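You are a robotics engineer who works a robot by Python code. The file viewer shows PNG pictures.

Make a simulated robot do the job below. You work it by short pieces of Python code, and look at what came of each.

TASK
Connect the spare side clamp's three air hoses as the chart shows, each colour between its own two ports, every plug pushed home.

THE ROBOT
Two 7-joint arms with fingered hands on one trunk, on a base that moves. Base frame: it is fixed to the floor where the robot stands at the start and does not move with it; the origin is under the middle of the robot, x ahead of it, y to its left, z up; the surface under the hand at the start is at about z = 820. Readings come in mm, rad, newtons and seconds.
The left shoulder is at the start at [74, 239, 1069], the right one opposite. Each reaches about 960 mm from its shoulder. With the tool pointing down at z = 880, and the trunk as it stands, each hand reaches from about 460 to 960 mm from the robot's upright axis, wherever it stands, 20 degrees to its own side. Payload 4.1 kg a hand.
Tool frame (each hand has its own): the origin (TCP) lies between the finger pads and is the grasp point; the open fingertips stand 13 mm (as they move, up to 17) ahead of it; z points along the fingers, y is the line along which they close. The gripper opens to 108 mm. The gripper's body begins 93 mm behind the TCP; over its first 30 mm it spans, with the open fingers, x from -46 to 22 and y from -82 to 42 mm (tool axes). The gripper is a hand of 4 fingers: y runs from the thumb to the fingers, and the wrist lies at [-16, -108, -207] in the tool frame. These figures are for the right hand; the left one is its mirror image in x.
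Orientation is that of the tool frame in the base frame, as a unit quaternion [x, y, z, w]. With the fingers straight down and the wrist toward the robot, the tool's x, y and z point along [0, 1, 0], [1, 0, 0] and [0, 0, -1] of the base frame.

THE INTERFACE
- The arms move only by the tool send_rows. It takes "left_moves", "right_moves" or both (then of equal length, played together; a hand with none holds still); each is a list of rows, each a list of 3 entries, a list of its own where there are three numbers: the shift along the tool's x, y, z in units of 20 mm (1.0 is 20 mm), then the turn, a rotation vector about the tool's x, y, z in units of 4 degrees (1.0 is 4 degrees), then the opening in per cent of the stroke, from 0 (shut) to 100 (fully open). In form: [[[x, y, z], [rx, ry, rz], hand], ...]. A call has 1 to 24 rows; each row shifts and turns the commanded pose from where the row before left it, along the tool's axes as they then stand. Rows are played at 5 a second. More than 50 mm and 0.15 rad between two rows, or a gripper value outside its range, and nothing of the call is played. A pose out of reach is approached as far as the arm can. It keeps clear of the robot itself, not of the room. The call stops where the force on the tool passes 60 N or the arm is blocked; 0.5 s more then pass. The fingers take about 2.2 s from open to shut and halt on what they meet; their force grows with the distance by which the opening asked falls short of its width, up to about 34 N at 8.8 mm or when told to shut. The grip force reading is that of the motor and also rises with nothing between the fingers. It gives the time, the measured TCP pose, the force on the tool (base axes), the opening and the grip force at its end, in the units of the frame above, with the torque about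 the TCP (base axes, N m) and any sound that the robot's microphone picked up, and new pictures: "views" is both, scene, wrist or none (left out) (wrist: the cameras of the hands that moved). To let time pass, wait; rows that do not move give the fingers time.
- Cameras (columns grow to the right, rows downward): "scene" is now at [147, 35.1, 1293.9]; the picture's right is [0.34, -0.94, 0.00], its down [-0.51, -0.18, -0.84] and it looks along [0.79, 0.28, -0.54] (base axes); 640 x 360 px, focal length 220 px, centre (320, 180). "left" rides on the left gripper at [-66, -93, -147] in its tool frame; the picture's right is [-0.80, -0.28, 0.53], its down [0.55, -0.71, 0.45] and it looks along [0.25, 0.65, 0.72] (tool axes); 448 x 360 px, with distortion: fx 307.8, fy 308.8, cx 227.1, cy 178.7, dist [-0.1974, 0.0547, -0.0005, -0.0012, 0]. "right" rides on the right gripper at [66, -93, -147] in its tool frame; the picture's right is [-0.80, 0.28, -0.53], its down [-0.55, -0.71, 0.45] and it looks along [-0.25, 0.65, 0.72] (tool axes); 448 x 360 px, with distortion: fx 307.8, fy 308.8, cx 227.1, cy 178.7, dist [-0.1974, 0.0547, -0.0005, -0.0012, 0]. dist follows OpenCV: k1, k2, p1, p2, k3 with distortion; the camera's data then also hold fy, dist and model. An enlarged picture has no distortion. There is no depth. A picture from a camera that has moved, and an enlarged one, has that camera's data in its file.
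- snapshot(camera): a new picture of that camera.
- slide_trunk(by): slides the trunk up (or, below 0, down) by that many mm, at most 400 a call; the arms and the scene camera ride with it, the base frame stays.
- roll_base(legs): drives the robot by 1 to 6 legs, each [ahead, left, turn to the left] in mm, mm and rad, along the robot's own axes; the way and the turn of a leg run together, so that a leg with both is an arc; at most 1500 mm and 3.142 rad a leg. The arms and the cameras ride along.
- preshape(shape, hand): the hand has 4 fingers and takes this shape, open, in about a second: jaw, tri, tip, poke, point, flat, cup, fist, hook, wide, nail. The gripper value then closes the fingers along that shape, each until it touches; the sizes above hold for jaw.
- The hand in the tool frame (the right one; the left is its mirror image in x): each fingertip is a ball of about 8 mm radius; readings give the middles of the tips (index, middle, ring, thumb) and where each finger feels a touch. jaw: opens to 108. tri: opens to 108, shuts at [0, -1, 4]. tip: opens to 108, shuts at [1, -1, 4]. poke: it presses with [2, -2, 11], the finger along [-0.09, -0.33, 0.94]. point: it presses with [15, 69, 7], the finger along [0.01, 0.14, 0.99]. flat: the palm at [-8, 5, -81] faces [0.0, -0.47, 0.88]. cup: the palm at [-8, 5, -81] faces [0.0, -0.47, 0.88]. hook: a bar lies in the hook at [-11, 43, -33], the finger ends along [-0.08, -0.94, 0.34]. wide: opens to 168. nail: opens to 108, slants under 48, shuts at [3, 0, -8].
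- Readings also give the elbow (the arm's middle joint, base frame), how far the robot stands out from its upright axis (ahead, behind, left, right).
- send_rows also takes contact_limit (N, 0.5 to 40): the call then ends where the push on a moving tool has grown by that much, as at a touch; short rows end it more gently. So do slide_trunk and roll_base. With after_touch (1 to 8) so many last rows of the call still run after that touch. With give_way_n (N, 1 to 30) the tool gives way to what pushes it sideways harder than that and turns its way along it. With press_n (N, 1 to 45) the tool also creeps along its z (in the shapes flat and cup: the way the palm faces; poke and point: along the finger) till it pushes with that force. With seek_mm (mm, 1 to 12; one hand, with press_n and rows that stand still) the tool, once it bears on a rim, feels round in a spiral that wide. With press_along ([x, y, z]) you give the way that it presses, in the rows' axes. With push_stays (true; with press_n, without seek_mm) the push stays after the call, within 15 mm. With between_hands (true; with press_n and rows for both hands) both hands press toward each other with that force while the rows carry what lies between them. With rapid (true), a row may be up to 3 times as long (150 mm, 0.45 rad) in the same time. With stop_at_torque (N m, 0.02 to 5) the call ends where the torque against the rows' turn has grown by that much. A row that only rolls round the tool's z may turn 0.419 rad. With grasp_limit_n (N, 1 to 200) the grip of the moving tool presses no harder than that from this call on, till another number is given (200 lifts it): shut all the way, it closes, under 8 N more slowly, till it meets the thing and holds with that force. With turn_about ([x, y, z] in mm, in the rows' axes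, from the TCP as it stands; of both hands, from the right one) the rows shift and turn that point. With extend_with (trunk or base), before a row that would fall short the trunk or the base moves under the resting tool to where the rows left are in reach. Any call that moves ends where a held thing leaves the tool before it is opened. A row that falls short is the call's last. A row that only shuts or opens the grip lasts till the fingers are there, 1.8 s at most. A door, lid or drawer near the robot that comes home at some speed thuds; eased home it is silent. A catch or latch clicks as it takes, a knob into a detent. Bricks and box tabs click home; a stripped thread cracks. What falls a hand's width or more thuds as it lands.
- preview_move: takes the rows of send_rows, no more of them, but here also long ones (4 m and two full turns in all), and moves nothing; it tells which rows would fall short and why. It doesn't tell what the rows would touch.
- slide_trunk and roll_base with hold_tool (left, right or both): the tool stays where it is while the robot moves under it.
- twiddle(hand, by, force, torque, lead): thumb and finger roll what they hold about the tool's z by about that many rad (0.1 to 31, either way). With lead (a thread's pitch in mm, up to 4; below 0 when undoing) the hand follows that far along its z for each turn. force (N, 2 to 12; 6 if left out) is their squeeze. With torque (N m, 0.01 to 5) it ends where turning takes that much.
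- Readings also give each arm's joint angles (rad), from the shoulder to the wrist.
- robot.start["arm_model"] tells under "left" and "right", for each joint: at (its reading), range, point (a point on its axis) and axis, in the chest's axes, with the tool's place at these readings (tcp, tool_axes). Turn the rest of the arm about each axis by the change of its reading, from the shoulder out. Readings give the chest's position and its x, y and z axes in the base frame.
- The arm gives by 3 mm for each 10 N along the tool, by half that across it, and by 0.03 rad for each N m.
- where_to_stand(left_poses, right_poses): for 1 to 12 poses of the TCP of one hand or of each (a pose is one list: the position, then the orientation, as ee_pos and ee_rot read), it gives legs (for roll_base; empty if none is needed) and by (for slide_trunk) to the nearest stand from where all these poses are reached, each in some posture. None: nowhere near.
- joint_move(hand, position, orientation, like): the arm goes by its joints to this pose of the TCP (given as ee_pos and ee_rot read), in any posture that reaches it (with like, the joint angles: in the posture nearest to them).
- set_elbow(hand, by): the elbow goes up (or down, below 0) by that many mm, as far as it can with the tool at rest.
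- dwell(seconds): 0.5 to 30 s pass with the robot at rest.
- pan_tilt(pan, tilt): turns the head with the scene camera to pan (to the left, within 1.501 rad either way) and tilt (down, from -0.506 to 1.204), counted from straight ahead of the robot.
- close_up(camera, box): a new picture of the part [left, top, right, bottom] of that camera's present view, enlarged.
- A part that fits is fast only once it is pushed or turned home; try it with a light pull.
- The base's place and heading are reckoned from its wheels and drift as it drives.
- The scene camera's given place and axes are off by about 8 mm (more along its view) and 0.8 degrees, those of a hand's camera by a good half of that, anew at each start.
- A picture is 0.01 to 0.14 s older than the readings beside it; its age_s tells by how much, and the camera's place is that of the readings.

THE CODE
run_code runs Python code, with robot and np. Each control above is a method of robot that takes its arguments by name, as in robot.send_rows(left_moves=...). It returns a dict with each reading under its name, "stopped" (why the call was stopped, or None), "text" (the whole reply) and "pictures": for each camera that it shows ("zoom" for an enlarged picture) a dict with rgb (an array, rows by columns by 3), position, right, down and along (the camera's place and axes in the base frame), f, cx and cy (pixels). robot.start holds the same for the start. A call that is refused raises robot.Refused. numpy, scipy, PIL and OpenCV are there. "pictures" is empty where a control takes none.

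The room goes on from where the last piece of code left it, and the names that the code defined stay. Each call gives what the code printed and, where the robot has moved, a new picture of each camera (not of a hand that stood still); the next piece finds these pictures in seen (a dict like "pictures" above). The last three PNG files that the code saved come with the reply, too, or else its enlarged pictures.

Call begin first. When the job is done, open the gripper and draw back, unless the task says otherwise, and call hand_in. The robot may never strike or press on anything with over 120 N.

Request:
begin()

```text
The code runs in /workdir/runs/start0.
clock: 0.0
left_ee_pos: [473.7, 479.6, 1119.6]
left_ee_rot: [0.707, 0.707, -0.001, 0.001]
left_ft_force: [-0.1, 1.3, 0.3]
left_moment: [-0.04, 0.0, -0.04]
left_opening: 107.6
left_grasp_force: 0.0
left_shape: jaw
left_fingertips: [[-9.1, 60.7, 4.3], [10.4, 62.2, 4.0], [28.0, 62.2, -0.5], [7.1, -61.8, 1.7]]
left_joint angles: [0.202, 1.653, 0.527, 2.131, 1.646, -1.609, 0.649]
left_elbow: [116.8, 618.5, 1123.8]
right_ee_pos: [672.9, -76.2, 1154.4]
right_ee_rot: [0.707, 0.707, -0.001, -0.001]
right_ft_force: [-0.2, 0.5, 0.5]
right_moment: [0.03, -0.01, -0.04]
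right_opening: 108.0
right_grasp_force: 0.1
right_shape: jaw
right_fingertips: [[9.3, 60.6, 5.0], [-10.7, 62.4, 4.2], [-27.9, 62.6, 0.4], [-6.9, -60.5, 2.3]]
right_joint angles: [1.777, 0.817, -0.937, 1.347, -1.871, 1.684, -2.285]
right_elbow: [424.8, -366.9, 1228.0]
trunk travel left (down, up): [-575.0, 365.0]
robot x, y, heading: [0.5, -2.9, -0.004]
stands out: [754.0, 289.0, 691.0, 444.0]
chest position: [3.5, 1.3, 1068.6]
chest axes: [[1.0, 0.0, -0.0036], [0.0, 1.0, -0.0015], [0.0036, 0.0015, 1.0]]
head pan, tilt: [0.346, 0.567]
at 0 s; pictures: scene, right, left
```

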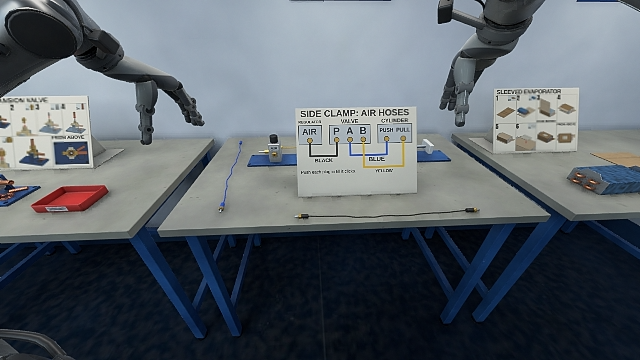

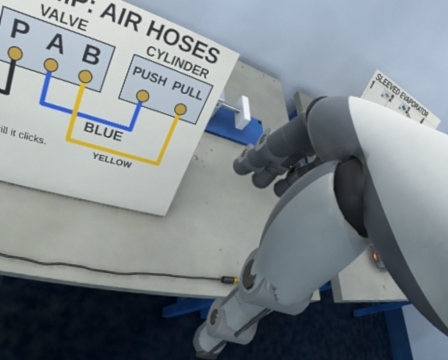

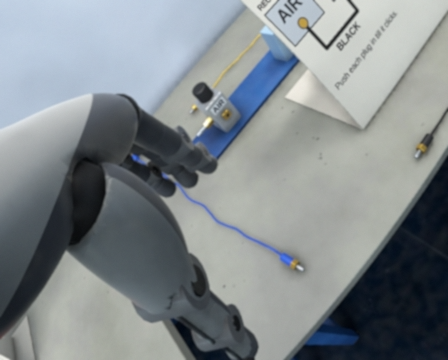

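```python
import json
print(robot.start.keys())
print(robot.start["arm_model"])
for k,v in robot.start["pictures"].items():
    print(k, {a:(b if a!='rgb' else b.shape) for a,b in v.items()})
r=robot.close_up(camera="scene", box=[280,95,440,205])
r2=robot.close_up(camera="scene", box=[190,120,330,230])
r3=robot.close_up(camera="scene", box=[380,120,520,230])
print(r['text'])
print([m for m in dir(robot) if not m.startswith('_')])
```

```text
dict_keys(['stopped', 'text', 'clock', 'left_ee_pos', 'left_ee_rot', 'left_ft_force', 'left_moment', 'left_opening', 'left_grasp_force', 'left_shape', 'left_fingertips', 'left_joint angles', 'left_elbow', 'right_ee_pos', 'right_ee_rot', 'right_ft_force', 'right_moment', 'right_opening', 'right_grasp_force', 'right_shape', 'right_fingertips', 'right_joint angles', 'right_elbow', 'trunk travel left (down, up)', 'robot x, y, heading', 'stands out', 'chest position', 'chest axes', 'head pan, tilt', 'pictures', 'arm_model'])
{'left': {'at': [0.20159, 1.65318, 0.52744, 2.13035, 1.64515, -1.60954, 0.64926], 'range': [[-1.15192, 2.96706], [-0.40143, 2.56563], [-2.56563, 2.56563], [0.03491, 2.51327], [-2.86234, 2.86234], [-2.00713, 2.00713], [-3.00197, 3.00197]], 'point': [[66.2, 164.1, 0.8], [70.5, 237.5, 1.3], [75.5, 351.8, 11.5], [110.5, 615.7, 55.9], [188.5, 576.9, 123.4], [356.6, 492.9, 262.5], [390.0, 493.0, 218.8]], 'axis': [[0.0011, -0.9549, -0.2969], [0.979, -0.0595, 0.1947], [-0.0429, -0.9952, -0.0881], [0.6648, 0.0374, -0.7461], [-0.6093, 0.6051, -0.5125], [-0.4805, -0.7959, -0.3684], [-0.6067, -0.0017, 0.7949]], 'slides': [False, False, False, False, False, False, False], 'tcp': [466.1, 477.1, 56.2], 'tool_axes': [[-0.0001, 1.0, 0.002], [1.0, 0.0001, 0.0061], [0.0061, 0.002, -1.0]]}, 'right': {'at': [1.77657, 0.81681, -0.93777, 1.34739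, -1.87099, 1.68354, -2.28533], 'range': [[-1.15192, 2.96706], [-0.40143, 2.56563], [-2.56563, 2.56563], [0.03491, 2.51327], [-2.86234, 2.86234], [-2.00713, 2.00713], [-3.00197, 3.00197]], 'point': [[66.2, -167.3, 0.3], [87.4, -233.2, 25.3], [185.0, -281.4, 61.8], [421.3, -366.7, 160.5], [493.0, -306.5, 218.7], [554.7, -95.4, 298.0], [588.0, -95.3, 254.2]], 'axis': [[-0.001, -0.9558, 0.2941], [0.2076, -0.2879, -0.9349], [0.8499, -0.4201, 0.3181], [-0.4539, -0.277, 0.8469], [0.4492, 0.7497, 0.486], [-0.6009, 0.6561, -0.4566], [0.6064, 0.002, -0.7952]], 'slides': [False, False, False, False, False, False, False], 'tcp': [664.1, -78.7, 91.7], 'tool_axes': [[-0.0003, 1.0, 0.0022], [1.0, 0.0003, 0.0057], [0.0057, 0.0022, -1.0]]}}
scene {'position': array([ 147. ,   35.1, 1293.9]), 'right': array([ 3.379e-01, -9.412e-01,  2.000e-04]), 'down': array([-0.5088, -0.1829, -0.8412]), 'along': array([ 0.7918,  0.2842, -0.5407]), 'f': 219.6, 'cx': 320.0, 'cy': 180.0, 'age_s': 0.036, 'rgb': (360, 640, 3)}
right {'position': array([ 580.1,   -8.4, 1303.9]), 'right': array([ 0.2848, -0.7969,  0.5328]), 'down': array([-0.7055, -0.5505, -0.4464]), 'along': array([ 0.649 , -0.2487, -0.719 ]), 'f': 307.8, 'cx': 227.1, 'cy': 178.7, 'fy': 308.8, 'dist': array([-0.1974,  0.0547, -0.0005, -0.0012,  0.    ]), 'model': 'radial', 'age_s': 0.036, 'rgb': (360, 448, 3)}
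left {'position': array([ 382.1,  415.2, 1268.2]), 'right': array([-0.2828, -0.7986, -0.5313]), 'down': array([-0.7062,  0.5481, -0.4481]), 'along': array([ 0.6491,  0.2484, -0.719 ]), 'f': 307.8, 'cx': 227.1, 'cy': 178.7, 'fy': 308.8, 'dist': array([-0.1974,  0.0547, -0.0005, -0.0012,  0.    ]), 'model': 'radial', 'age_s': 0.028, 'rgb': (360, 448, 3)}
3.27 times; it has an f, cx and cy of its own
['Refused', 'start']
at 0 s; pictures: 002_zoom.png, 003_zoom.png, 004_zoom.png
```

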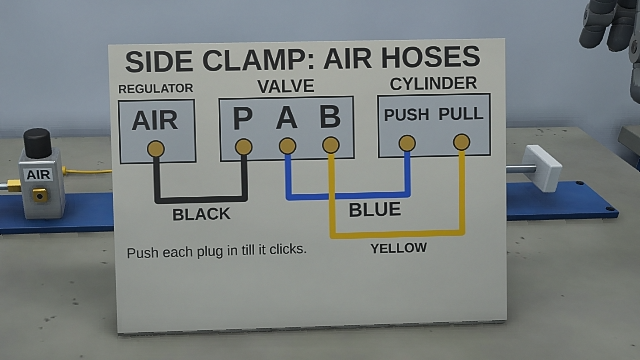

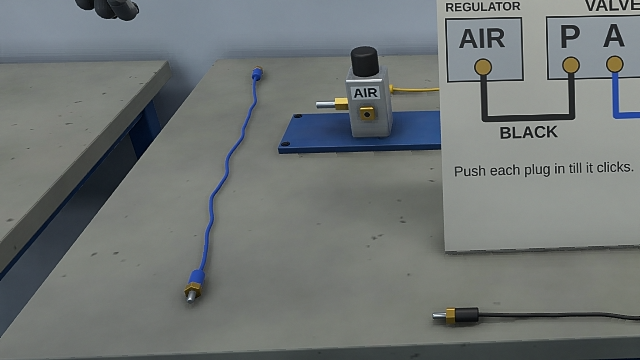

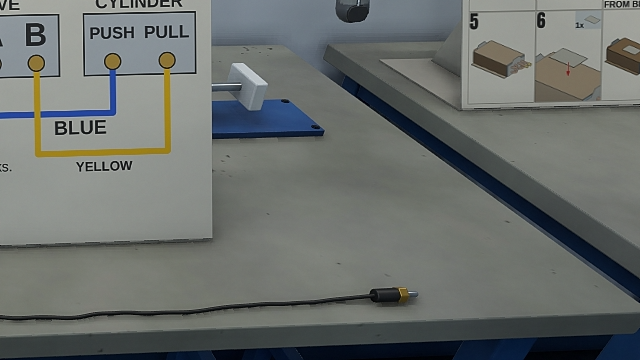

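```python
import numpy as np, cv2
from scipy.spatial.transform import Rotation as Rot
from PIL import Image
np.set_printoptions(precision=1, suppress=True, linewidth=160)
def ray(p,u,v):
    if 'dist' in p and p['dist'] is not None:
        K=np.array([[p['f'],0,p['cx']],[0,p.get('fy',p['f']),p['cy']],[0,0,1]])
        xy=cv2.undistortPoints(np.array([[[u,v]]],float),K,np.array(p['dist'],float))[0,0]
    else:
        xy=[(u-p['cx'])/p['f'],(v-p['cy'])/p.get('fy',p['f'])]
    d=xy[0]*np.array(p['right'])+xy[1]*np.array(p['down'])+np.array(p['along'])
    return np.array(p['position'],float), d/np.linalg.norm(d)
def onz(p,u,v,z=820):
    o,d=ray(p,u,v); return o+d*(z-o[2])/d[2]
def proj(p,X):
    d=np.array(X,float)-p['position']
    c=np.array([d@p['right'],d@p['down'],d@p['along']])
    if 'dist' in p and p['dist'] is not None:
        K=np.array([[p['f'],0,p['cx']],[0,p.get('fy',p['f']),p['cy']],[0,0,1]])
        return cv2.projectPoints(c[None],np.zeros(3),np.zeros(3),K,np.array(p['dist'],float))[0][0,0]
    return np.array([p['cx']+p['f']*c[0]/c[2],p['cy']+p.get('fy',p['f'])*c[1]/c[2]])
def tri(obs):
    A=np.zeros((3,3));b=np.zeros(3);rs=[]
    for p,u,v in obs:
        o,d=ray(p,u,v);M=np.eye(3)-np.outer(d,d);A+=M;b+=M@o;rs.append((o,M))
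    X=np.linalg.solve(A,b)
    return X,np.array([np.linalg.norm(M@(X-o)) for o,M in rs])
S=robot.start['pictures']['scene'];Lp=robot.start['pictures']['left'];Rp=robot.start['pictures']['right']
for n,(u,v) in dict(tFL=(158,230),tFR=(550,216),tBL=(237,137),tBR=(437,131),chL=(298,196),chR=(417,193),blackL=(298,216),blackR=(477,210),blueN=(221,210),blueF=(241,143),plateFL=(248,166),plateFR=(451,161)).items():
    print(n,onz(S,u,v))
print(tri([(S,298,196),(Lp,362,129)]))
print(tri([(S,417,193),(Rp,165,216)]))
print(tri([(S,416,106),(Rp,240,54)]))
print(tri([(S,221,211),(Lp,298,266)]))
print(onz(Lp,286,98))
print(r.keys(), r['pictures'].keys())
```

```text
tFL [423.1 641.3 820. ]
tFR [ 889.1 -475.9  820. ]
tBL [1109.4  886.7  820. ]
tBR [1604.5 -201.9  820. ]
chL [714.5 322.6 820. ]
chR [878.2 -79.2 820. ]
blackL [618.  278.5 820. ]
blackR [ 843.9 -264.   820. ]
blueN [558.9 529.1 820. ]
blueF [1044.8  811.3  820. ]
plateFL [841.1 623.1 820. ]
plateFR [1197.9 -229.7  820. ]
(array([693.2, 312.4, 836.8]), array([0.8, 0.8]))
(array([843.9, -81.2, 842.9]), array([7.4, 7.4]))
(array([ 947.6,  -20.6, 1108.4]), array([8.4, 8.4]))
(array([548.9, 514.5, 830.1]), array([2.6, 2.6]))
[880.6 380.7 820. ]
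dict_keys(['stopped', 'text', '3.27 times; it has an f, cx and cy of its own', 'pictures']) dict_keys(['zoom'])
at 0 s; pictures: none, as the robot has not moved
```

```python
r=robot.slide_trunk(by=340)
print(r['text'])
r=robot.pan_tilt(pan=0.33,tilt=0.75)
S1=r['pictures']['scene']
z=robot.close_up(camera="scene", box=[220,90,460,225])
```

```text
clock: 4.6
left_ee_pos: [474.3, 481.7, 1458.2]
left_ee_rot: [0.707, 0.707, -0.001, 0.001]
left_ft_force: [1.0, -0.8, 0.6]
left_moment: [0.0, 0.01, -0.03]
left_opening: 107.6
left_grasp_force: 0.1
left_shape: jaw
left_fingertips: [[-9.1, 60.7, 4.3], [10.4, 62.2, 4.0], [28.0, 62.2, -0.5], [7.1, -61.8, 1.7]]
left_joint angles: [0.204, 1.658, 0.529, 2.126, 1.651, -1.611, 0.648]
left_elbow: [113.2, 620.6, 1463.4]
right_ee_pos: [672.2, -74.6, 1493.9]
right_ee_rot: [0.707, 0.707, -0.002, 0.0]
right_ft_force: [-0.4, 0.3, 0.9]
right_moment: [-0.05, -0.03, 0.01]
right_opening: 108.0
right_grasp_force: 0.1
right_shape: jaw
right_fingertips: [[9.3, 60.6, 5.0], [-10.7, 62.4, 4.2], [-27.9, 62.6, 0.4], [-6.9, -60.5, 2.3]]
right_joint angles: [1.778, 0.815, -0.934, 1.346, -1.871, 1.689, -2.288]
right_elbow: [427.3, -363.3, 1565.6]
trunk travel left (down, up): [-915.0, 25.0]
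robot x, y, heading: [0.5, -2.9, -0.004]
stands out: [755.0, 289.0, 692.0, 443.0]
chest position: [4.7, 1.8, 1406.1]
chest axes: [[1.0, 0.0, -0.0037], [0.0, 1.0, -0.0016], [0.0037, 0.0016, 1.0]]
head pan, tilt: [0.346, 0.567]
at 6 s; pictures: scene, right, left, 007_zoom.png
```

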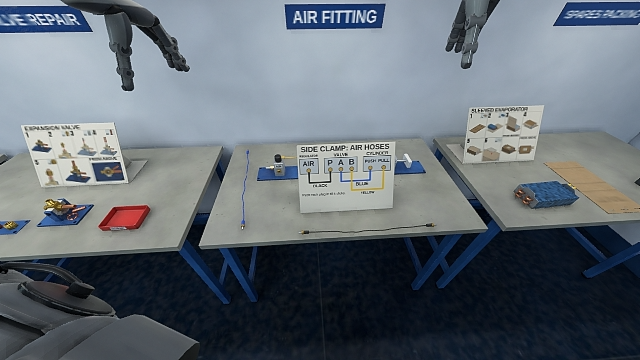

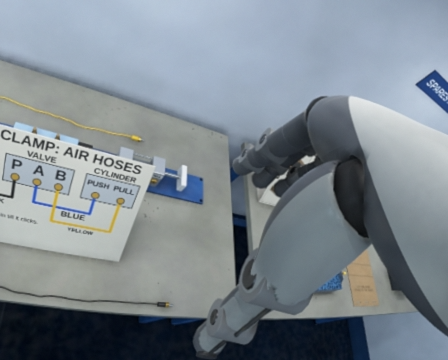

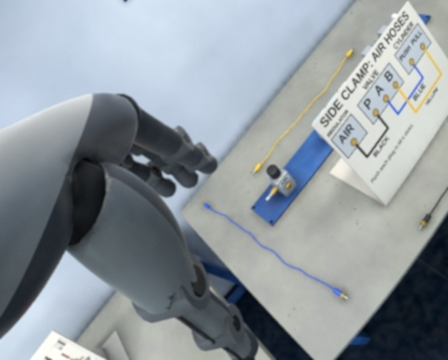

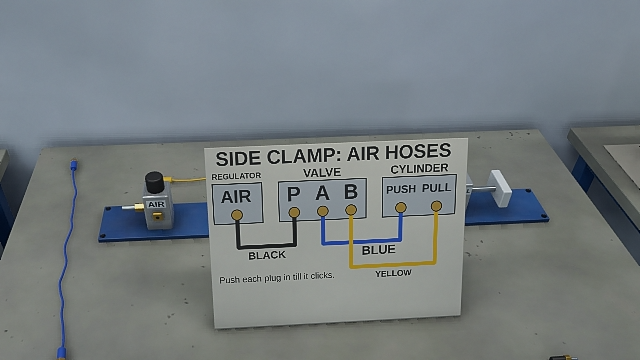

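```python
L1=seen['left'];R1=seen['right']
print(S1['position'],S1['along'])
for n,a,b in [('tFL',(158,230),(199,245)),('tFR',(550,216),(487,227)),('chL',(298,196),(301,213)),('chR',(417,193),(393,208)),('chTL',(296,108),(297,145)),('chTR',(416,106),(395,142)),('blackL',(298,216),(301,233)),('blackR',(477,210),(435,225)),('blueN',(221,210),(243,227)),('blueF',(241,143),(247,152)),('plateFL',(248,166),(257,180)),('plateFR',(451,161),(426,173))]:
    print(n,tri([(S,*a),(S1,*b)]))
z1=robot.close_up(camera="left", box=[240,30,448,230])
z2=robot.close_up(camera="right", box=[0,80,230,270])
```

```text
[ 141.4   31.8 1614.1] [ 0.7  0.2 -0.7]
tFL (array([424.7, 643.8, 817.9]), array([0.4, 0.4]))
tFR (array([ 895.3, -475. ,  817.8]), array([4.3, 4.3]))
chL (array([694.1, 311.1, 837.4]), array([1., 1.]))
chR (array([864.4, -76.6, 829. ]), array([0.4, 0.4]))
chTL (array([ 834.7,  369.2, 1096.2]), array([0.5, 0.5]))
chTR (array([ 982.1,  -13.7, 1100.6]), array([0.5, 0.5]))
blackL (array([597.1, 268.7, 840.7]), array([0.9, 0.9]))
blackR (array([ 820. , -253.3,  836.4]), array([0.4, 0.4]))
blueN (array([549.4, 516.8, 831.5]), array([0.6, 0.6]))
blueF (array([1027.5,  799.5,  828.3]), array([2.3, 2.3]))
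plateFL (array([829.1, 614.3, 827.7]), array([1., 1.]))
plateFR (array([1163.3, -220.6,  835.7]), array([0.4, 0.4]))
at 6 s; pictures: 009_zoom.png, 010_zoom.png
```

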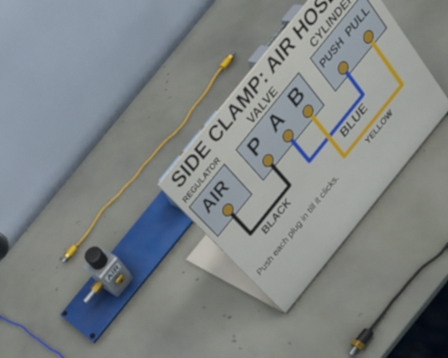

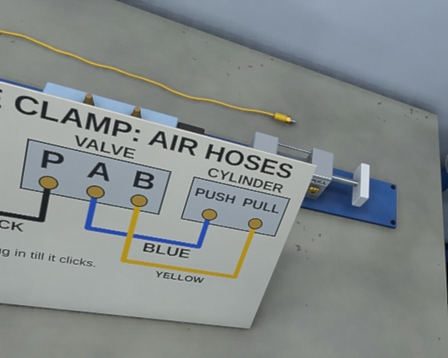

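```python
def save(p,name,scale=1):
    im=Image.fromarray(np.asarray(p['rgb'] if isinstance(p,dict) else p).astype(np.uint8))
    if scale!=1: im=im.resize((int(im.width*scale),int(im.height*scale)),Image.BICUBIC)
    im.save(name)
a=robot.pan_tilt(pan=-1.2,tilt=0.8)['pictures']['scene'];save(a,'a.png')
b=robot.pan_tilt(pan=1.4,tilt=0.8)['pictures']['scene'];save(b,'b.png')
c=robot.pan_tilt(pan=0.0,tilt=1.2)['pictures']['scene']
```

```text
at 12 s; pictures: scene, a.png, b.png
```

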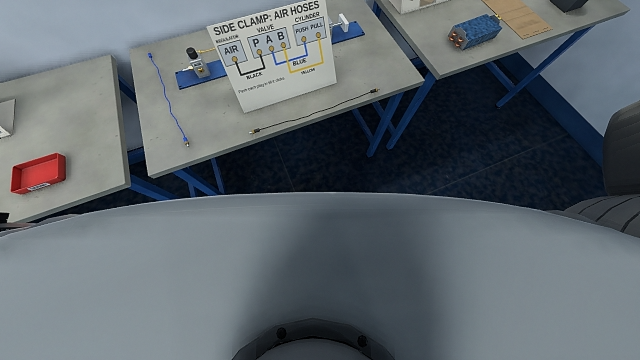

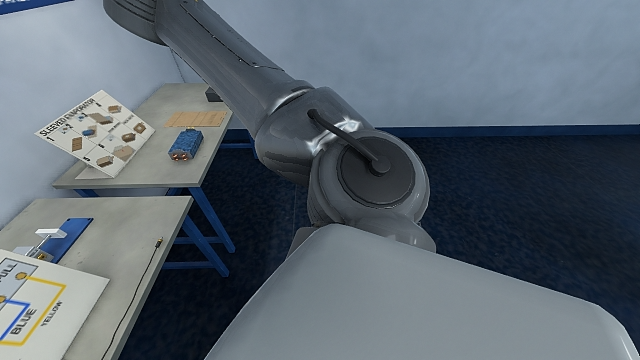

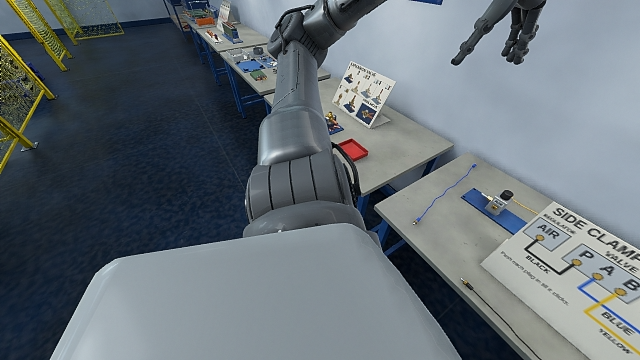

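```python
r=robot.roll_base(legs=[[0,0,0.394],[200,-165,0]])
print(r['text'])
r=robot.pan_tilt(pan=0.0,tilt=0.85)
S2=r['pictures']['scene']
```

```text
clock: 16.2
left_ee_pos: [505.2, 549.7, 1460.2]
left_ee_rot: [0.554, 0.833, -0.002, -0.001]
left_ft_force: [-0.3, 0.8, 0.2]
left_moment: [0.03, -0.02, 0.01]
left_opening: 107.6
left_grasp_force: 0.2
left_shape: jaw
left_fingertips: [[-9.1, 60.7, 4.3], [10.4, 62.2, 4.0], [28.0, 62.2, -0.5], [7.1, -61.8, 1.7]]
left_joint angles: [0.204, 1.656, 0.532, 2.126, 1.651, -1.614, 0.648]
left_elbow: [118.4, 537.9, 1463.4]
right_ee_pos: [901.0, 114.5, 1495.0]
right_ee_rot: [0.554, 0.833, -0.003, 0.0]
right_ft_force: [0.2, -0.1, 0.0]
right_moment: [0.0, -0.03, 0.0]
right_opening: 108.0
right_grasp_force: 0.1
right_shape: jaw
right_fingertips: [[9.3, 60.6, 5.0], [-10.7, 62.4, 4.2], [-27.9, 62.6, 0.4], [-6.9, -60.5, 2.3]]
right_joint angles: [1.78, 0.815, -0.934, 1.346, -1.871, 1.691, -2.286]
right_elbow: [784.6, -245.9, 1565.9]
trunk travel left (down, up): [-912.0, 28.0]
robot x, y, heading: [251.4, -75.2, 0.392]
stands out: [755.0, 289.0, 691.0, 444.0]
chest position: [256.8, -73.1, 1404.1]
chest axes: [[0.9222, 0.3866, -0.004], [-0.3866, 0.9222, -0.0009], [0.0034, 0.0024, 1.0]]
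head pan, tilt: [-0.002, 1.199]
at 17 s; pictures: scene, right, left
```

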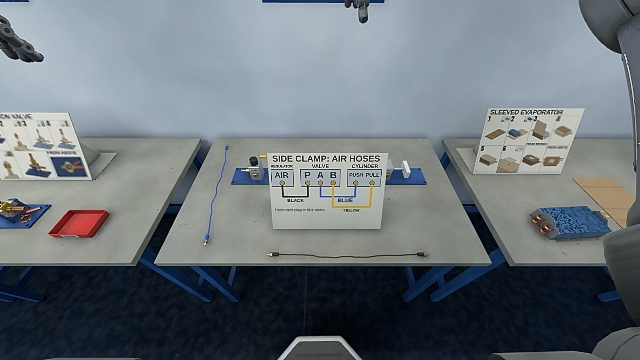

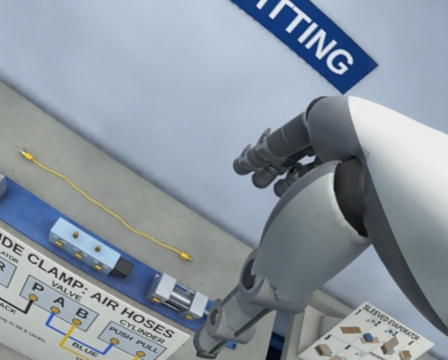

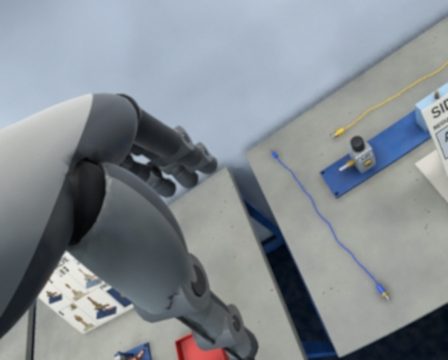

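```python
TH=0.392
Tm=np.array([[np.cos(TH),np.sin(TH),0],[-np.sin(TH),np.cos(TH),0],[0,0,1]]) # base->table
def T(X): return Tm@np.array(X,float)
def B(X): return Tm.T@np.array(X,float)
R2=seen['right'];L2=seen['left']
z1=robot.close_up(camera="right", box=[30,200,150,296])['pictures']['zoom']
z2=robot.close_up(camera="right", box=[125,250,225,330])['pictures']['zoom']
z3=robot.close_up(camera="left", box=[310,80,448,200])['pictures']['zoom']
for n,a in [('tFL',(155,261)),('tFR',(490,261)),('tBL',(219,138)),('tBR',(430,138)),('chL',(273,229)),('chR',(381,229))]:
    print(n,T(onz(S2,*a,z=825)))
```

```text
tFL [640.2 424.9 825. ]
tFR [ 645.9 -770.7  825. ]
tBL [1340.   411.5  825. ]
tBR [1347.1 -784.7  825. ]
chL [769.1  22.7 825. ]
chR [ 771.1 -403.9  825. ]
at 17 s; pictures: 018_zoom.png, 019_zoom.png, 020_zoom.png
```

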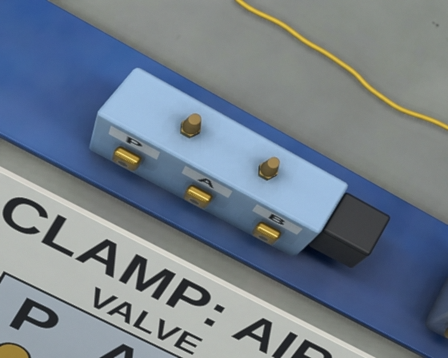

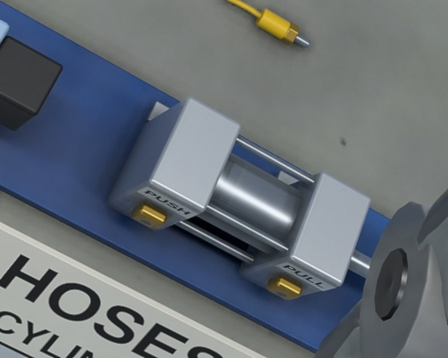

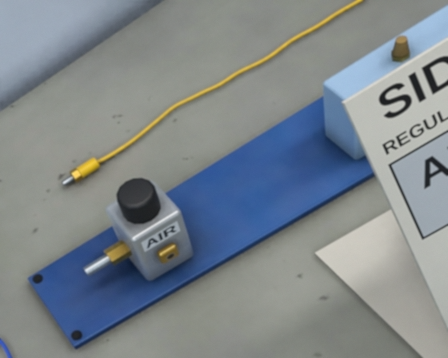

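```python
st=dict(r)
def upd(r):
    global st
    for k,v in r.items():
        if k.startswith(('left_','right_','robot','chest','trunk','clock','stands')): st[k]=v
    return r
def pose(h):
    return np.array(st[h+'_ee_pos'],float), Rot.from_quat(st[h+'_ee_rot'])
def tpose(h):
    p,R=pose(h); return T(p), Tm@R.as_matrix()
def mkR(x=None,y=None,z=None):
    # axes given in table frame -> Rotation in base frame
    nz=lambda v:np.array(v,float)/np.linalg.norm(v)
    if y is None: z=nz(z); y=nz(np.cross(z,x)); x=np.cross(y,z)
    elif x is None: z=nz(z); x=nz(np.cross(y,z)); y=np.cross(z,x)
    else: x=nz(x); z=nz(np.cross(x,y)); y=np.cross(z,x)
    return Rot.from_matrix(Tm.T@np.column_stack([x,y,z]))
def rows_between(p0,R0,p1,R1,op,step=40,astep=0.12,n=None):
    rv=(R0.inv()*R1).as_rotvec()
    if n is None: n=max(1,int(np.ceil(np.linalg.norm(p1-p0)/step)),int(np.ceil(np.linalg.norm(rv)/astep)))
    rows=[]
    for k in range(n):
        Rk=R0*Rot.from_rotvec(rv*k/n)
        rows.append([list(map(float,Rk.inv().apply((p1-p0)/n)/20)),list(map(float,np.degrees(rv/n)/4)),float(op)])
    return rows
OP={'left':100,'right':100}
def show(h,r=None):
    p,M=tpose(h)
    print(h,'pos',p,'x',np.round(M[:,0],3).tolist(),'y',np.round(M[:,1],3).tolist(),'z',np.round(M[:,2],3).tolist())
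    print('   F',T(st[h+'_ft_force']),'M',np.round(T(st[h+'_moment']),2).tolist(),'open',st[h+'_opening'],'grip',st[h+'_grasp_force'],'elbow',T(st[h+'_elbow']),'q',st[h+'_joint angles'],'clock',st['clock'])
    if r is not None:
        if r.get('stopped'): print('   STOPPED',r['stopped'])
        known=('clock','left_','right_','trunk travel','robot x','stands out','chest','head pan')
        for l in r['text'].split('\n'):
            if l.strip() and (not l.startswith(known) or 'touch' in l): print('   >',l)
def send(h,rows,**kw):
    r=None
    for i in range(0,len(rows),24):
        r=upd(robot.send_rows(**{h+'_moves':rows[i:i+24]},**kw))
        if r.get('stopped'): break
    return r
def go(h,pt=None,R=None,op=None,step=40,astep=0.12,n=None,quiet=False,**kw):
    p0,R0=pose(h)
    p1=p0 if pt is None else B(pt)
    if op is not None: OP[h]=op
    r=send(h,rows_between(p0,R0,p1,R0 if R is None else R,OP[h],step,astep,n),**kw)
    if not quiet or r.get('stopped'): show(h,r)
    return r
def rel(h,d,**kw):
    return go(h,tpose(h)[0]+np.array(d,float),**kw)
def prev(h,pts):
    p0,R0=pose(h);rows=[]
    for pt,R in pts:
        p1=B(pt);rows+=rows_between(p0,R0,p1,R,OP[h],n=1);p0,R0=p1,R
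    r=robot.preview_move(**{h+'_moves':rows});print(r['text']);return r
show('left');show('right')
print('foot corner',T(onz(z3,317,254,822)))
print('plate FL',T(onz(z3,77,345,830)),'BL',T(onz(z3,28,276,830)))
print('AIR',T(onz(z3,170,255,865)))
for n,a in [('P',(126,160)),('A',(197,197)),('B',(265,235))]: print(n,T(onz(z1,*a,865)))
for n,a in [('PUSH',(148,217)),('PULL',(285,290))]: print(n,T(onz(z2,*a,865)))
print('yellowR',T(onz(z2,308,45,828)),T(onz(z2,262,18,828)))
print('yellowL',T(onz(z3,64,182,828)),T(onz(z3,98,162,828)))
print('black',T(onz(S2,267,255,828)),T(onz(S2,428,255,828)))
print('blue',T(onz(S2,205,245,828)),T(onz(S2,227,146,828)))
for a,b in [((268,153),(297,145)),((387,153),(395,142))]:
    X,e=tri([(S2,*a),(S1,*b)]);print(T(X),e)
```

```text
left pos [ 676.5  315.5 1459.9] x [-0.005, 1.0, -0.001] y [1.0, 0.005, -0.004] z [-0.004, -0.001, -1.0]
   F [ 0.3 -0.4 -0.2] M [-0.0, 0.02, 0.02] open 107.6 grip 0.0 elbow [ 313.9  451.7 1462. ] q [0.204, 1.66, 0.529, 2.126, 1.653, -1.611, 0.649] clock 17.4
right pos [ 876.2 -237.8 1495. ] x [-0.007, 1.0, -0.001] y [1.0, 0.007, -0.004] z [-0.004, -0.001, -1.0]
   F [0.8 0.  0.8] M [0.03, -0.0, 0.01] open 108.0 grip 0.0 elbow [ 631.1 -527.  1565.9] q [1.778, 0.815, -0.934, 1.344, -1.871, 1.689, -2.288] clock 17.4
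foot corner [957.5  20.9 822. ]
plate FL [998.5 244.1 830. ] BL [1101.2  245.3  830. ]
AIR [1011.6  125.5  865. ]
P [1002.5 -108.3  865. ]
A [1002.9 -162.8  865. ]
B [1001.7 -218.2  865. ]
PUSH [1002.1 -384.1  865. ]
PULL [1001.9 -486.5  865. ]
yellowR [1170.3 -450.5  828. ] [1170.1 -409.6  828. ]
yellowL [1184.8  153.5  828. ] [1182.2  111.7  828. ]
black [662.8  28.6 828. ] [ 665.5 -554.6  828. ]
blue [699.8 266.1 828. ] [1267.2  344.6  828. ]
[ 927.4   22.9 1084.6] [1.5 1.5]
[ 929.4 -399.7 1082.8] [0.6 0.6]
at 17 s; pictures: none, as the robot has not moved
```

```python
za=robot.close_up(camera="scene", box=[240,270,400,360])['pictures']['zoom']
r=upd(robot.slide_trunk(by=-150))
S3=robot.snapshot(camera='scene')['pictures']['scene']
zb=robot.close_up(camera="scene", box=[240,270,400,360])['pictures']['zoom']
print(T(S2['position']),T(S3['position']),T(st['chest position']))
zc=robot.close_up(camera="scene", box=[250,240,314,276])['pictures']['zoom']
```

```text
[ 344.7 -163.6 1605.3] [ 343.4 -163.6 1456.7] [ 207.6 -164.9 1257.3]
at 20 s; pictures: scene, right, left, 021_zoom.png, 024_zoom.png, 025_zoom.png
```

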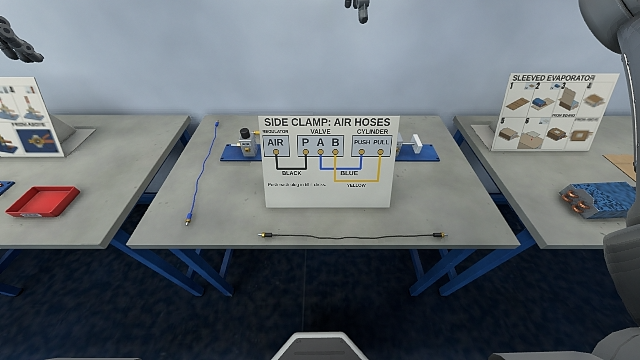

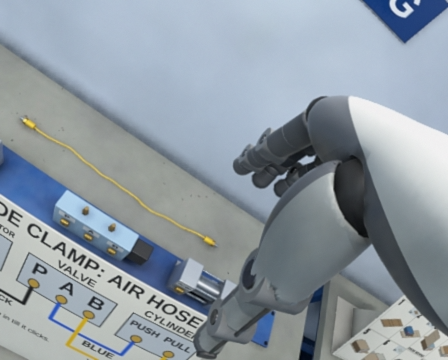

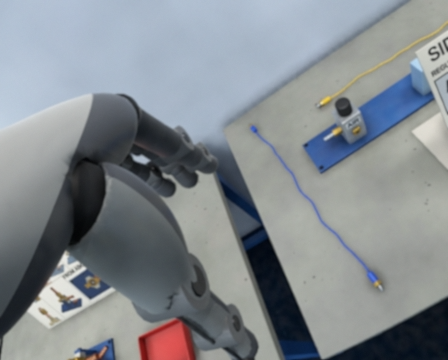

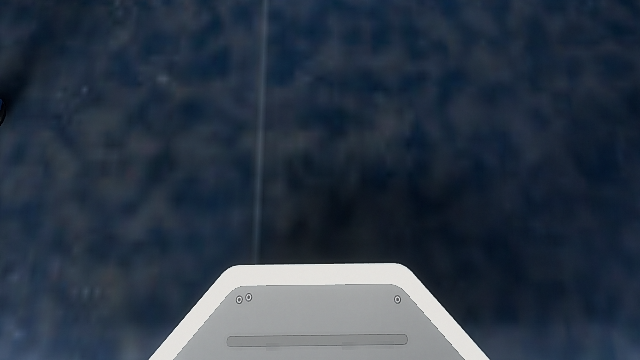

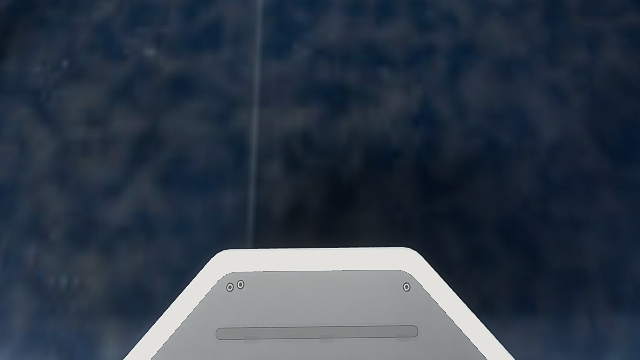

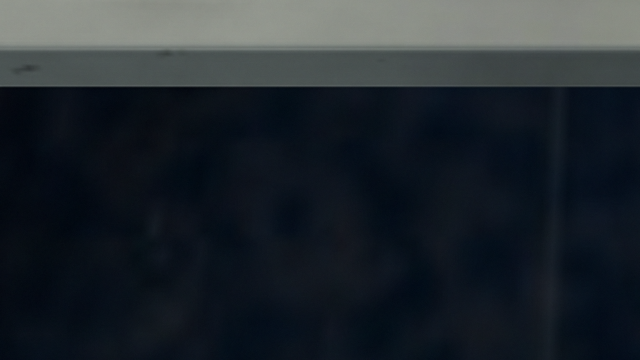

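```python
for n,a in [('LtFR',(105,245)),('LtBR',(190,116)),('tray1',(57,217)),('tray2',(78,193)),('LchR',(64,157)),('Lfoot',(103,128)),('RtFL',(540,245)),('RtBL',(454,116)),('evap',(560,200)),('evap2',(585,220)),('RchL',(492,151)),('Rfoot',(470,124))]:
    print(n,T(onz(S3,*a,z=825)))
r=upd(robot.roll_base(legs=[[130,0,0]]))
show('left',r);show('right');print(st['robot x, y, heading'],T([*st['robot x, y, heading'][:2],0]))
```

```text
LtFR [631.  488.5 825. ]
LtBR [1329.  506.  825.]
tray1 [728.2 711.6 825. ]
tray2 [829.  715.4 825. ]
LchR [1019.   913.3  825. ]
Lfoot [1223.4  883.4  825. ]
RtFL [ 637.6 -832.5  825. ]
RtBL [1338.  -849.5  825. ]
evap [  807.1 -1014.3   825. ]
evap2 [  725.8 -1038.7   825. ]
RchL [1067.8 -906.5  825. ]
Rfoot [1267.9 -900.5  825. ]
left pos [ 807.   316.9 1309.8] x [-0.004, 1.0, -0.001] y [1.0, 0.004, -0.002] z [-0.002, -0.001, -1.0]
   F [-0.9  0.5 -0.1] M [0.0, 0.0, 0.01] open 107.6 grip 0.1 elbow [ 447.6  453.8 1312.8] q [0.204, 1.656, 0.531, 2.128, 1.649, -1.613, 0.649] clock 21.9
right pos [1008.  -238.7 1345.4] x [-0.002, 1.0, -0.001] y [1.0, 0.002, -0.002] z [-0.002, -0.001, -1.0]
   F [-1.   0.5  0.8] M [0.01, 0.06, -0.01] open 108.0 grip 0.1 elbow [ 761.8 -527.  1415.5] q [1.778, 0.817, -0.934, 1.346, -1.871, 1.689, -2.288] clock 21.9
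[373.5, -28.9, 0.399] [ 334.1 -169.4    0. ]
at 22 s; pictures: scene, right, left
```

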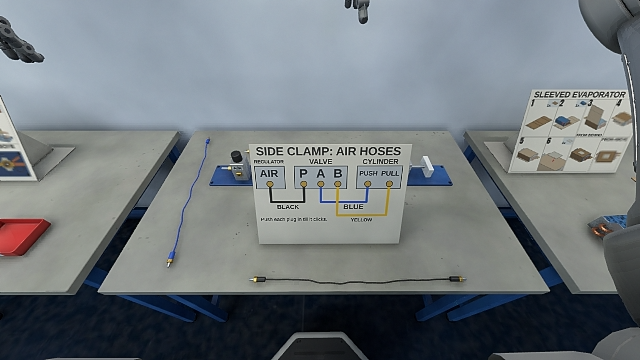

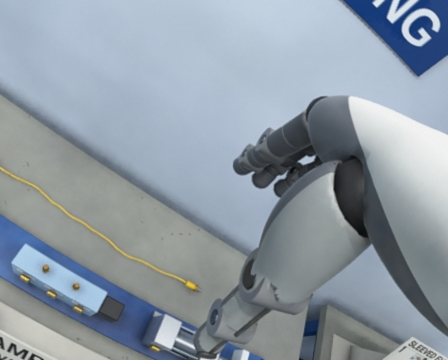

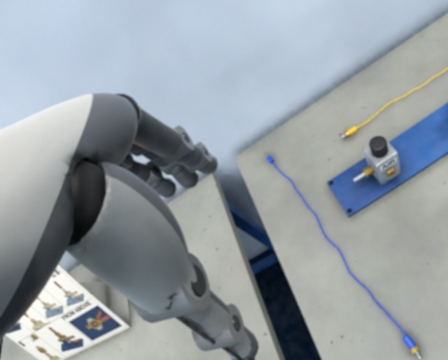

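```python
S4=seen['scene']
for a,b,c in [((268,153),(297,145),(248.5,143.5)),((387,153),(395,142),(408,145))]:
    X,e=tri([(S2,*a),(S1,*b),(S4,*c)]);print(T(X),e)
Rdown=mkR(x=[0,1,0],z=[0,0,-1])
Rch=mkR(x=[0,1,0],z=[-0.5,0,-0.866])
prev('right',[([850,-560,1300],Rdown)])
prev('left',[([960,-150,1250],Rch),([968,-188,1153],Rch),([910,-188,1053],Rch),([850,-188,1200],Rch)])
```

```text
[ 921.7   22.4 1089.3] [2.4 1.1 1.3]
[ 934.8 -400.6 1077.8] [0.9 2.5 3.4]
every row is in reach
right fingertips at the last pose, as now bent (base frame): [[1053.0, -162.0, 1296.0], [1061.0, -179.0, 1296.0], [1068.0, -196.0, 1300.0], [946.0, -224.0, 1298.0]]
left hand would fall short: row 1, 2 (row 1: the arm would meet the other arm; short by 25.0 mm and 0.035 rad; another posture of the arm reaches the last pose; with extend_with the robot looks for a place from which the rows are in reach)
left fingertips at the last pose, as now bent (base frame): [[908.0, 161.0, 1167.0], [901.0, 179.0, 1166.0], [896.0, 196.0, 1170.0], [805.0, 136.0, 1229.0]]
at 22 s; pictures: scene
```

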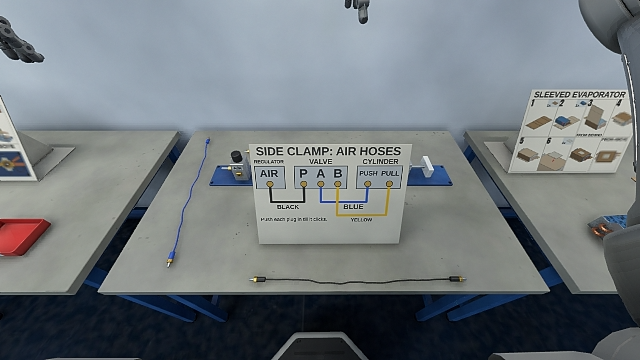

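```python
go('right',[850,-600,1280],Rdown)
prev('left',[([960,-150,1250],Rch),([968,-188,1153],Rch),([910,-188,1053],Rch),([850,-188,1200],Rch)])
```

```text
right pos [ 852.  -601.2 1281.9] x [-0.009, 1.0, 0.0] y [1.0, 0.009, 0.0] z [0.0, 0.0, -1.0]
   F [-0.3  0.  -0.2] M [0.01, 0.02, -0.01] open 108.0 grip 0.0 elbow [ 460.6 -762.8 1392.3] q [1.133, 1.866, -0.728, 1.805, -1.395, 1.265, -2.782] clock 24.3
   > right joints allow a turn about the tool's z of: [2.793, -0.175]
every row is in reach
left fingertips at the last pose, as now bent (base frame): [[907.0, 164.0, 1166.0], [901.0, 182.0, 1166.0], [896.0, 199.0, 1169.0], [804.0, 139.0, 1229.0]]
at 24 s; pictures: scene, right
```

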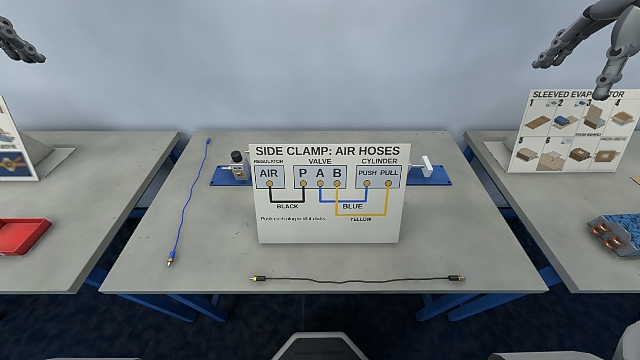

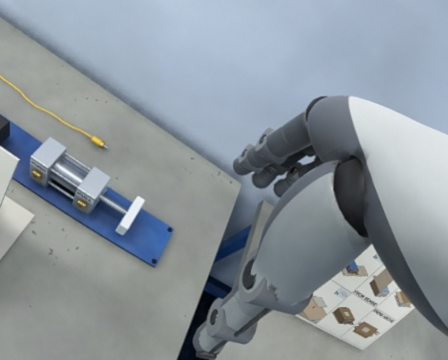

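```python
go('left',[950,-150,1260],Rch,op=70)
go('left',[963,-191,1145],Rch)
S5=robot.snapshot(camera='scene')['pictures']['scene']
z=robot.close_up(camera="scene", box=[240,60,420,170])['pictures']['zoom']
```

```text
left pos [ 951.2 -150.3 1260.7] x [0.003, 1.0, 0.001] y [0.865, -0.002, -0.501] z [-0.501, 0.003, -0.865]
   F [-0.6  0.   0.1] M [0.01, 0.02, -0.03] open 72.4 grip 0.0 elbow [ 781.3  149.5 1409. ] q [1.799, 0.681, -1.15, 1.552, 1.766, -1.747, 1.274] clock 28.5
   > left joints allow a turn about the tool's z of: [2.094, -1.222]
left pos [ 962.9 -187.4 1143.8] x [-0.003, 1.0, -0.001] y [0.867, 0.002, -0.499] z [-0.499, -0.002, -0.867]
   F [ 0.1 -0.5  0.2] M [-0.01, -0.03, 0.01] open 72.4 grip 0.0 elbow [ 797.5  130.5 1348.9] q [1.665, 0.583, -1.246, 1.587, 1.618, -1.595, 1.342] clock 30.5
   > left joints allow a turn about the tool's z of: [2.094, -1.396]
at 31 s; pictures: scene, left, 038_zoom.png
```

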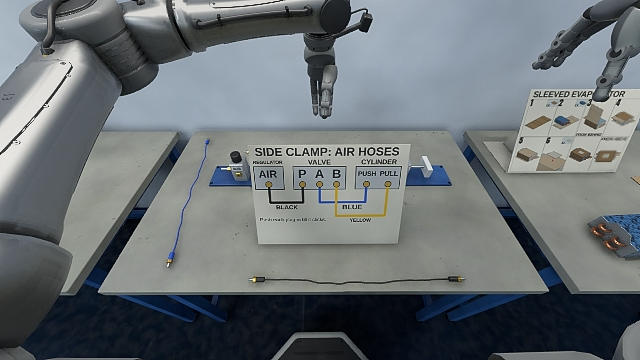

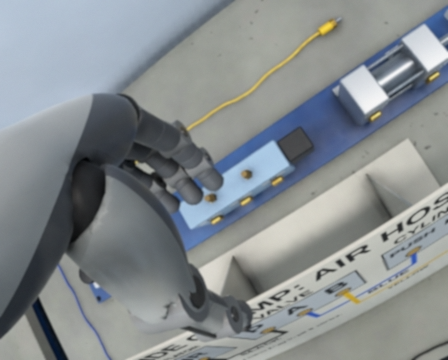

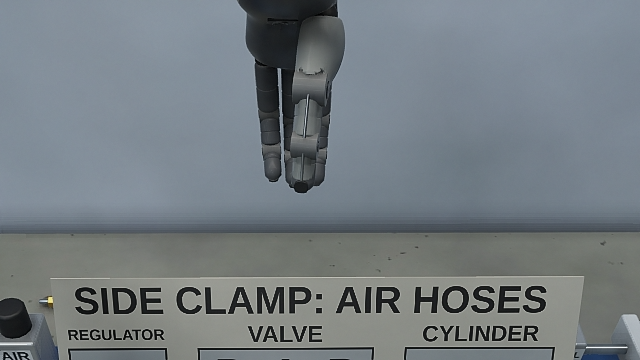

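```python
L3=seen['left']
zl=robot.close_up(camera="left", box=[224,160,448,340])['pictures']['zoom']
for X in ([928,-250,1084],[928,-350,1084],[957,-402,822]): print(proj(zl,B(X)))
print(T(onz(z,51,277,1084)),T(onz(z,584,276,1084)))
```

```text
[211.7 114.7]
[454.6 -22.7]
[338.3 -41.6]
[ 927.2   24.9 1084. ] [ 929.  -404.6 1084. ]
at 31 s; pictures: 040_zoom.png
```

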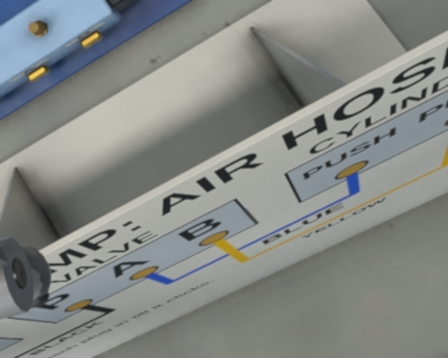

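```python
def plane(p,a,b):
    o,d1=ray(p,*a);_,d2=ray(p,*b);n=np.cross(d1,d2);return o,n/np.linalg.norm(n)
def hit(p,uv,pl):
    o,d=ray(p,*uv);return o+d*((pl[0]-o)@pl[1])/(d@pl[1])
pl=plane(zl,(50,250),(448,36))
print(T(hit(z,(51,277),pl)),T(hit(z,(584,276),pl)))
pl=plane(zl,(50,250),(448,36))
print(T(zl['position']))
print('foot corner',T(onz(L3,409,139,825)),T(onz(L3,409,139,835)))
```

```text
[ 913.7   19.2 1095.1] [ 913.4 -396.4 1097. ]
[ 954.6 -253.3 1318.9]
foot corner [ 953.4 -399.1  825. ] [ 953.4 -396.2  835. ]
at 31 s; pictures: none, as the robot has not moved
```

```python
go('left',[936,-191,1129],Rch)
r=go('left',[899,-191,1064],Rch,step=10,contact_limit=4)
zl=robot.close_up(camera="left", box=[150,150,330,360])['pictures']['zoom']
```

```text
left pos [ 934.8 -190.3 1127.7] x [-0.003, 1.0, -0.001] y [0.868, 0.002, -0.496] z [-0.496, -0.002, -0.868]
   F [-0.   0.4  0.1] M [0.01, 0.03, 0.0] open 72.4 grip 0.1 elbow [ 795.7  140.1 1341.9] q [1.641, 0.607, -1.25, 1.703, 1.602, -1.583, 1.429] clock 31.3
   > left joints allow a turn about the tool's z of: [2.269, -1.571]
left pos [ 898.6 -191.2 1066.6] x [0.006, 1.0, 0.001] y [0.865, -0.005, -0.501] z [-0.501, 0.003, -0.865]
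   F [ 0.   0.1 -0.1] M [-0.02, -0.01, -0.01] open 72.4 grip 0.0 elbow [ 799.7  152.4 1310.8] q [1.564, 0.616, -1.316, 1.855, 1.517, -1.51, 1.543] clock 35.0
   > left joints allow a turn about the tool's z of: [2.618, -1.745]
at 35 s; pictures: scene, left, 043_zoom.png
```

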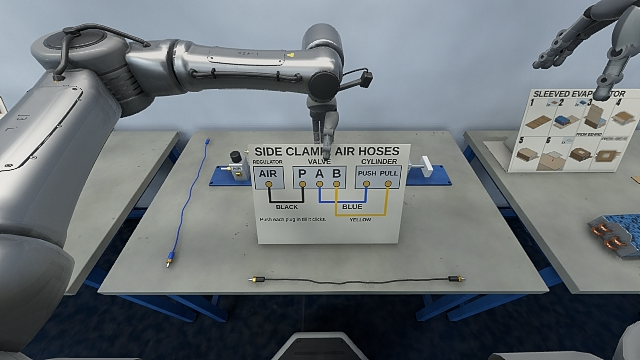

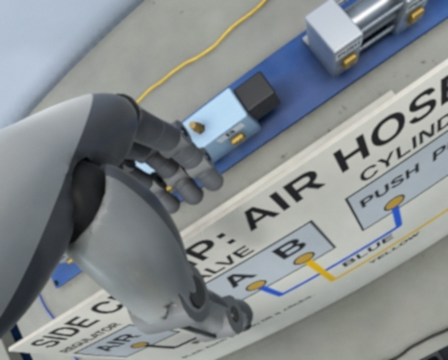

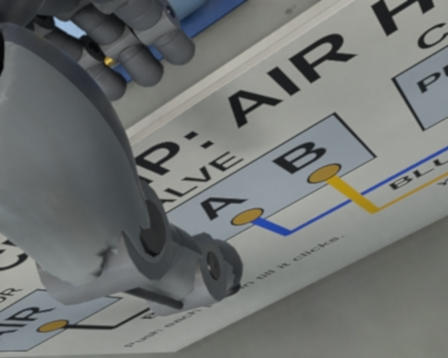

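```python
def tool(h,Xb):
    p,R=pose(h);return R.inv().apply(np.array(Xb)-p)
for uv in [(133,141),(370,3)]:
    X=hit(zl,uv,pl);print(T(X),tool('left',X))
for op in (45,30,20):
    r=go('left',op=op,n=2)
    print(st['left_fingertips'])
```

```text
[ 912.1 -178.8 1088.1] [ 12.5   0.8 -25.3]
[ 908.8 -270.3 1071. ] [-79.    7.   -9.1]
left pos [ 898.7 -191.1 1066.6] x [0.006, 1.0, 0.001] y [0.865, -0.005, -0.501] z [-0.501, 0.003, -0.865]
   F [-0.5 -0.5  0.6] M [0.0, 0.01, 0.01] open 49.4 grip 0.0 elbow [ 799.7  152.4 1310.8] q [1.564, 0.618, -1.316, 1.855, 1.517, -1.51, 1.543] clock 36.4
   > left joints allow a turn about the tool's z of: [2.618, -1.745]
[[-8.5, 32.1, 4.0], [10.2, 31.8, 4.4], [27.2, 32.8, -0.6], [3.0, -33.1, 2.8]]
left pos [ 898.7 -191.1 1066.6] x [0.006, 1.0, 0.001] y [0.865, -0.005, -0.501] z [-0.501, 0.003, -0.865]
   F [-0.3 -0.2  0.1] M [-0.0, -0.01, -0.03] open 33.7 grip 0.1 elbow [ 799.7  152.4 1310.8] q [1.564, 0.618, -1.316, 1.855, 1.517, -1.51, 1.543] clock 38.0
   > left joints allow a turn about the tool's z of: [2.618, -1.745]
[[-8.8, 24.0, 3.9], [9.7, 24.2, 4.7], [26.4, 24.5, -0.1], [2.7, -25.2, 3.8]]
left pos [ 898.7 -191.1 1066.6] x [0.006, 1.0, 0.001] y [0.865, -0.005, -0.501] z [-0.501, 0.003, -0.865]
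   F [ 0.3  0.4 -0.5] M [0.0, 0.0, 0.02] open 22.1 grip 0.0 elbow [ 799.7  152.4 1310.8] q [1.564, 0.618, -1.316, 1.855, 1.517, -1.51, 1.543] clock 39.2
   > left joints allow a turn about the tool's z of: [2.618, -1.745]
[[-8.7, 18.1, 3.5], [10.2, 18.3, 3.9], [26.7, 19.1, -0.3], [0.4, -18.3, 3.0]]
at 39 s; pictures: scene, left
```

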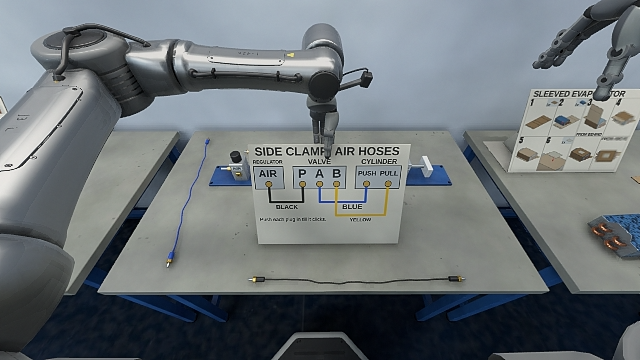

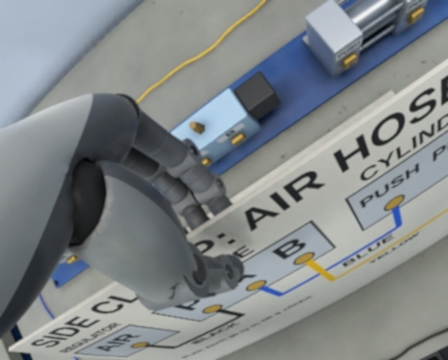

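```python
r=rel('left',[-5,0,-9],step=5,contact_limit=3)
for op in (12,6):
    r=go('left',op=op,n=2)
    print(st['left_fingertips'])
```

```text
left pos [ 893.9 -192.9 1057.5] x [0.006, 1.0, 0.001] y [0.865, -0.005, -0.501] z [-0.501, 0.003, -0.865]
   F [-0.2  0.2  0.2] M [0.02, -0.04, -0.01] open 22.0 grip 0.0 elbow [ 800.9  157.6 1304.3] q [1.552, 0.613, -1.325, 1.873, 1.501, -1.503, 1.56] clock 40.3
   > left joints allow a turn about the tool's z of: [2.618, -1.745]
left pos [ 893.9 -192.9 1057.4] x [0.006, 1.0, 0.001] y [0.865, -0.005, -0.501] z [-0.501, 0.003, -0.865]
   F [ 0.5  0.4 -0.1] M [0.01, -0.01, -0.03] open 12.8 grip 0.0 elbow [ 800.9  157.6 1304.3] q [1.552, 0.613, -1.325, 1.873, 1.501, -1.503, 1.56] clock 41.6
   > left joints allow a turn about the tool's z of: [2.618, -1.745]
[[-9.0, 13.2, 4.2], [10.2, 13.5, 3.6], [28.0, 13.8, 0.3], [-0.1, -13.8, 2.5]]
left pos [ 893.9 -192.9 1057.5] x [0.006, 1.0, 0.001] y [0.865, -0.005, -0.501] z [-0.501, 0.003, -0.865]
   F [ 0.1 -0.6 -0.6] M [0.05, -0.02, -0.01] open 6.9 grip 0.1 elbow [ 800.9  157.6 1304.3] q [1.552, 0.613, -1.325, 1.873, 1.501, -1.503, 1.56] clock 42.6
   > left joints allow a turn about the tool's z of: [2.618, -1.745]
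[[-8.9, 10.9, 3.9], [9.4, 11.7, 3.9], [27.5, 11.0, -0.2], [-0.9, -12.0, 3.3]]
at 43 s; pictures: scene, left
```

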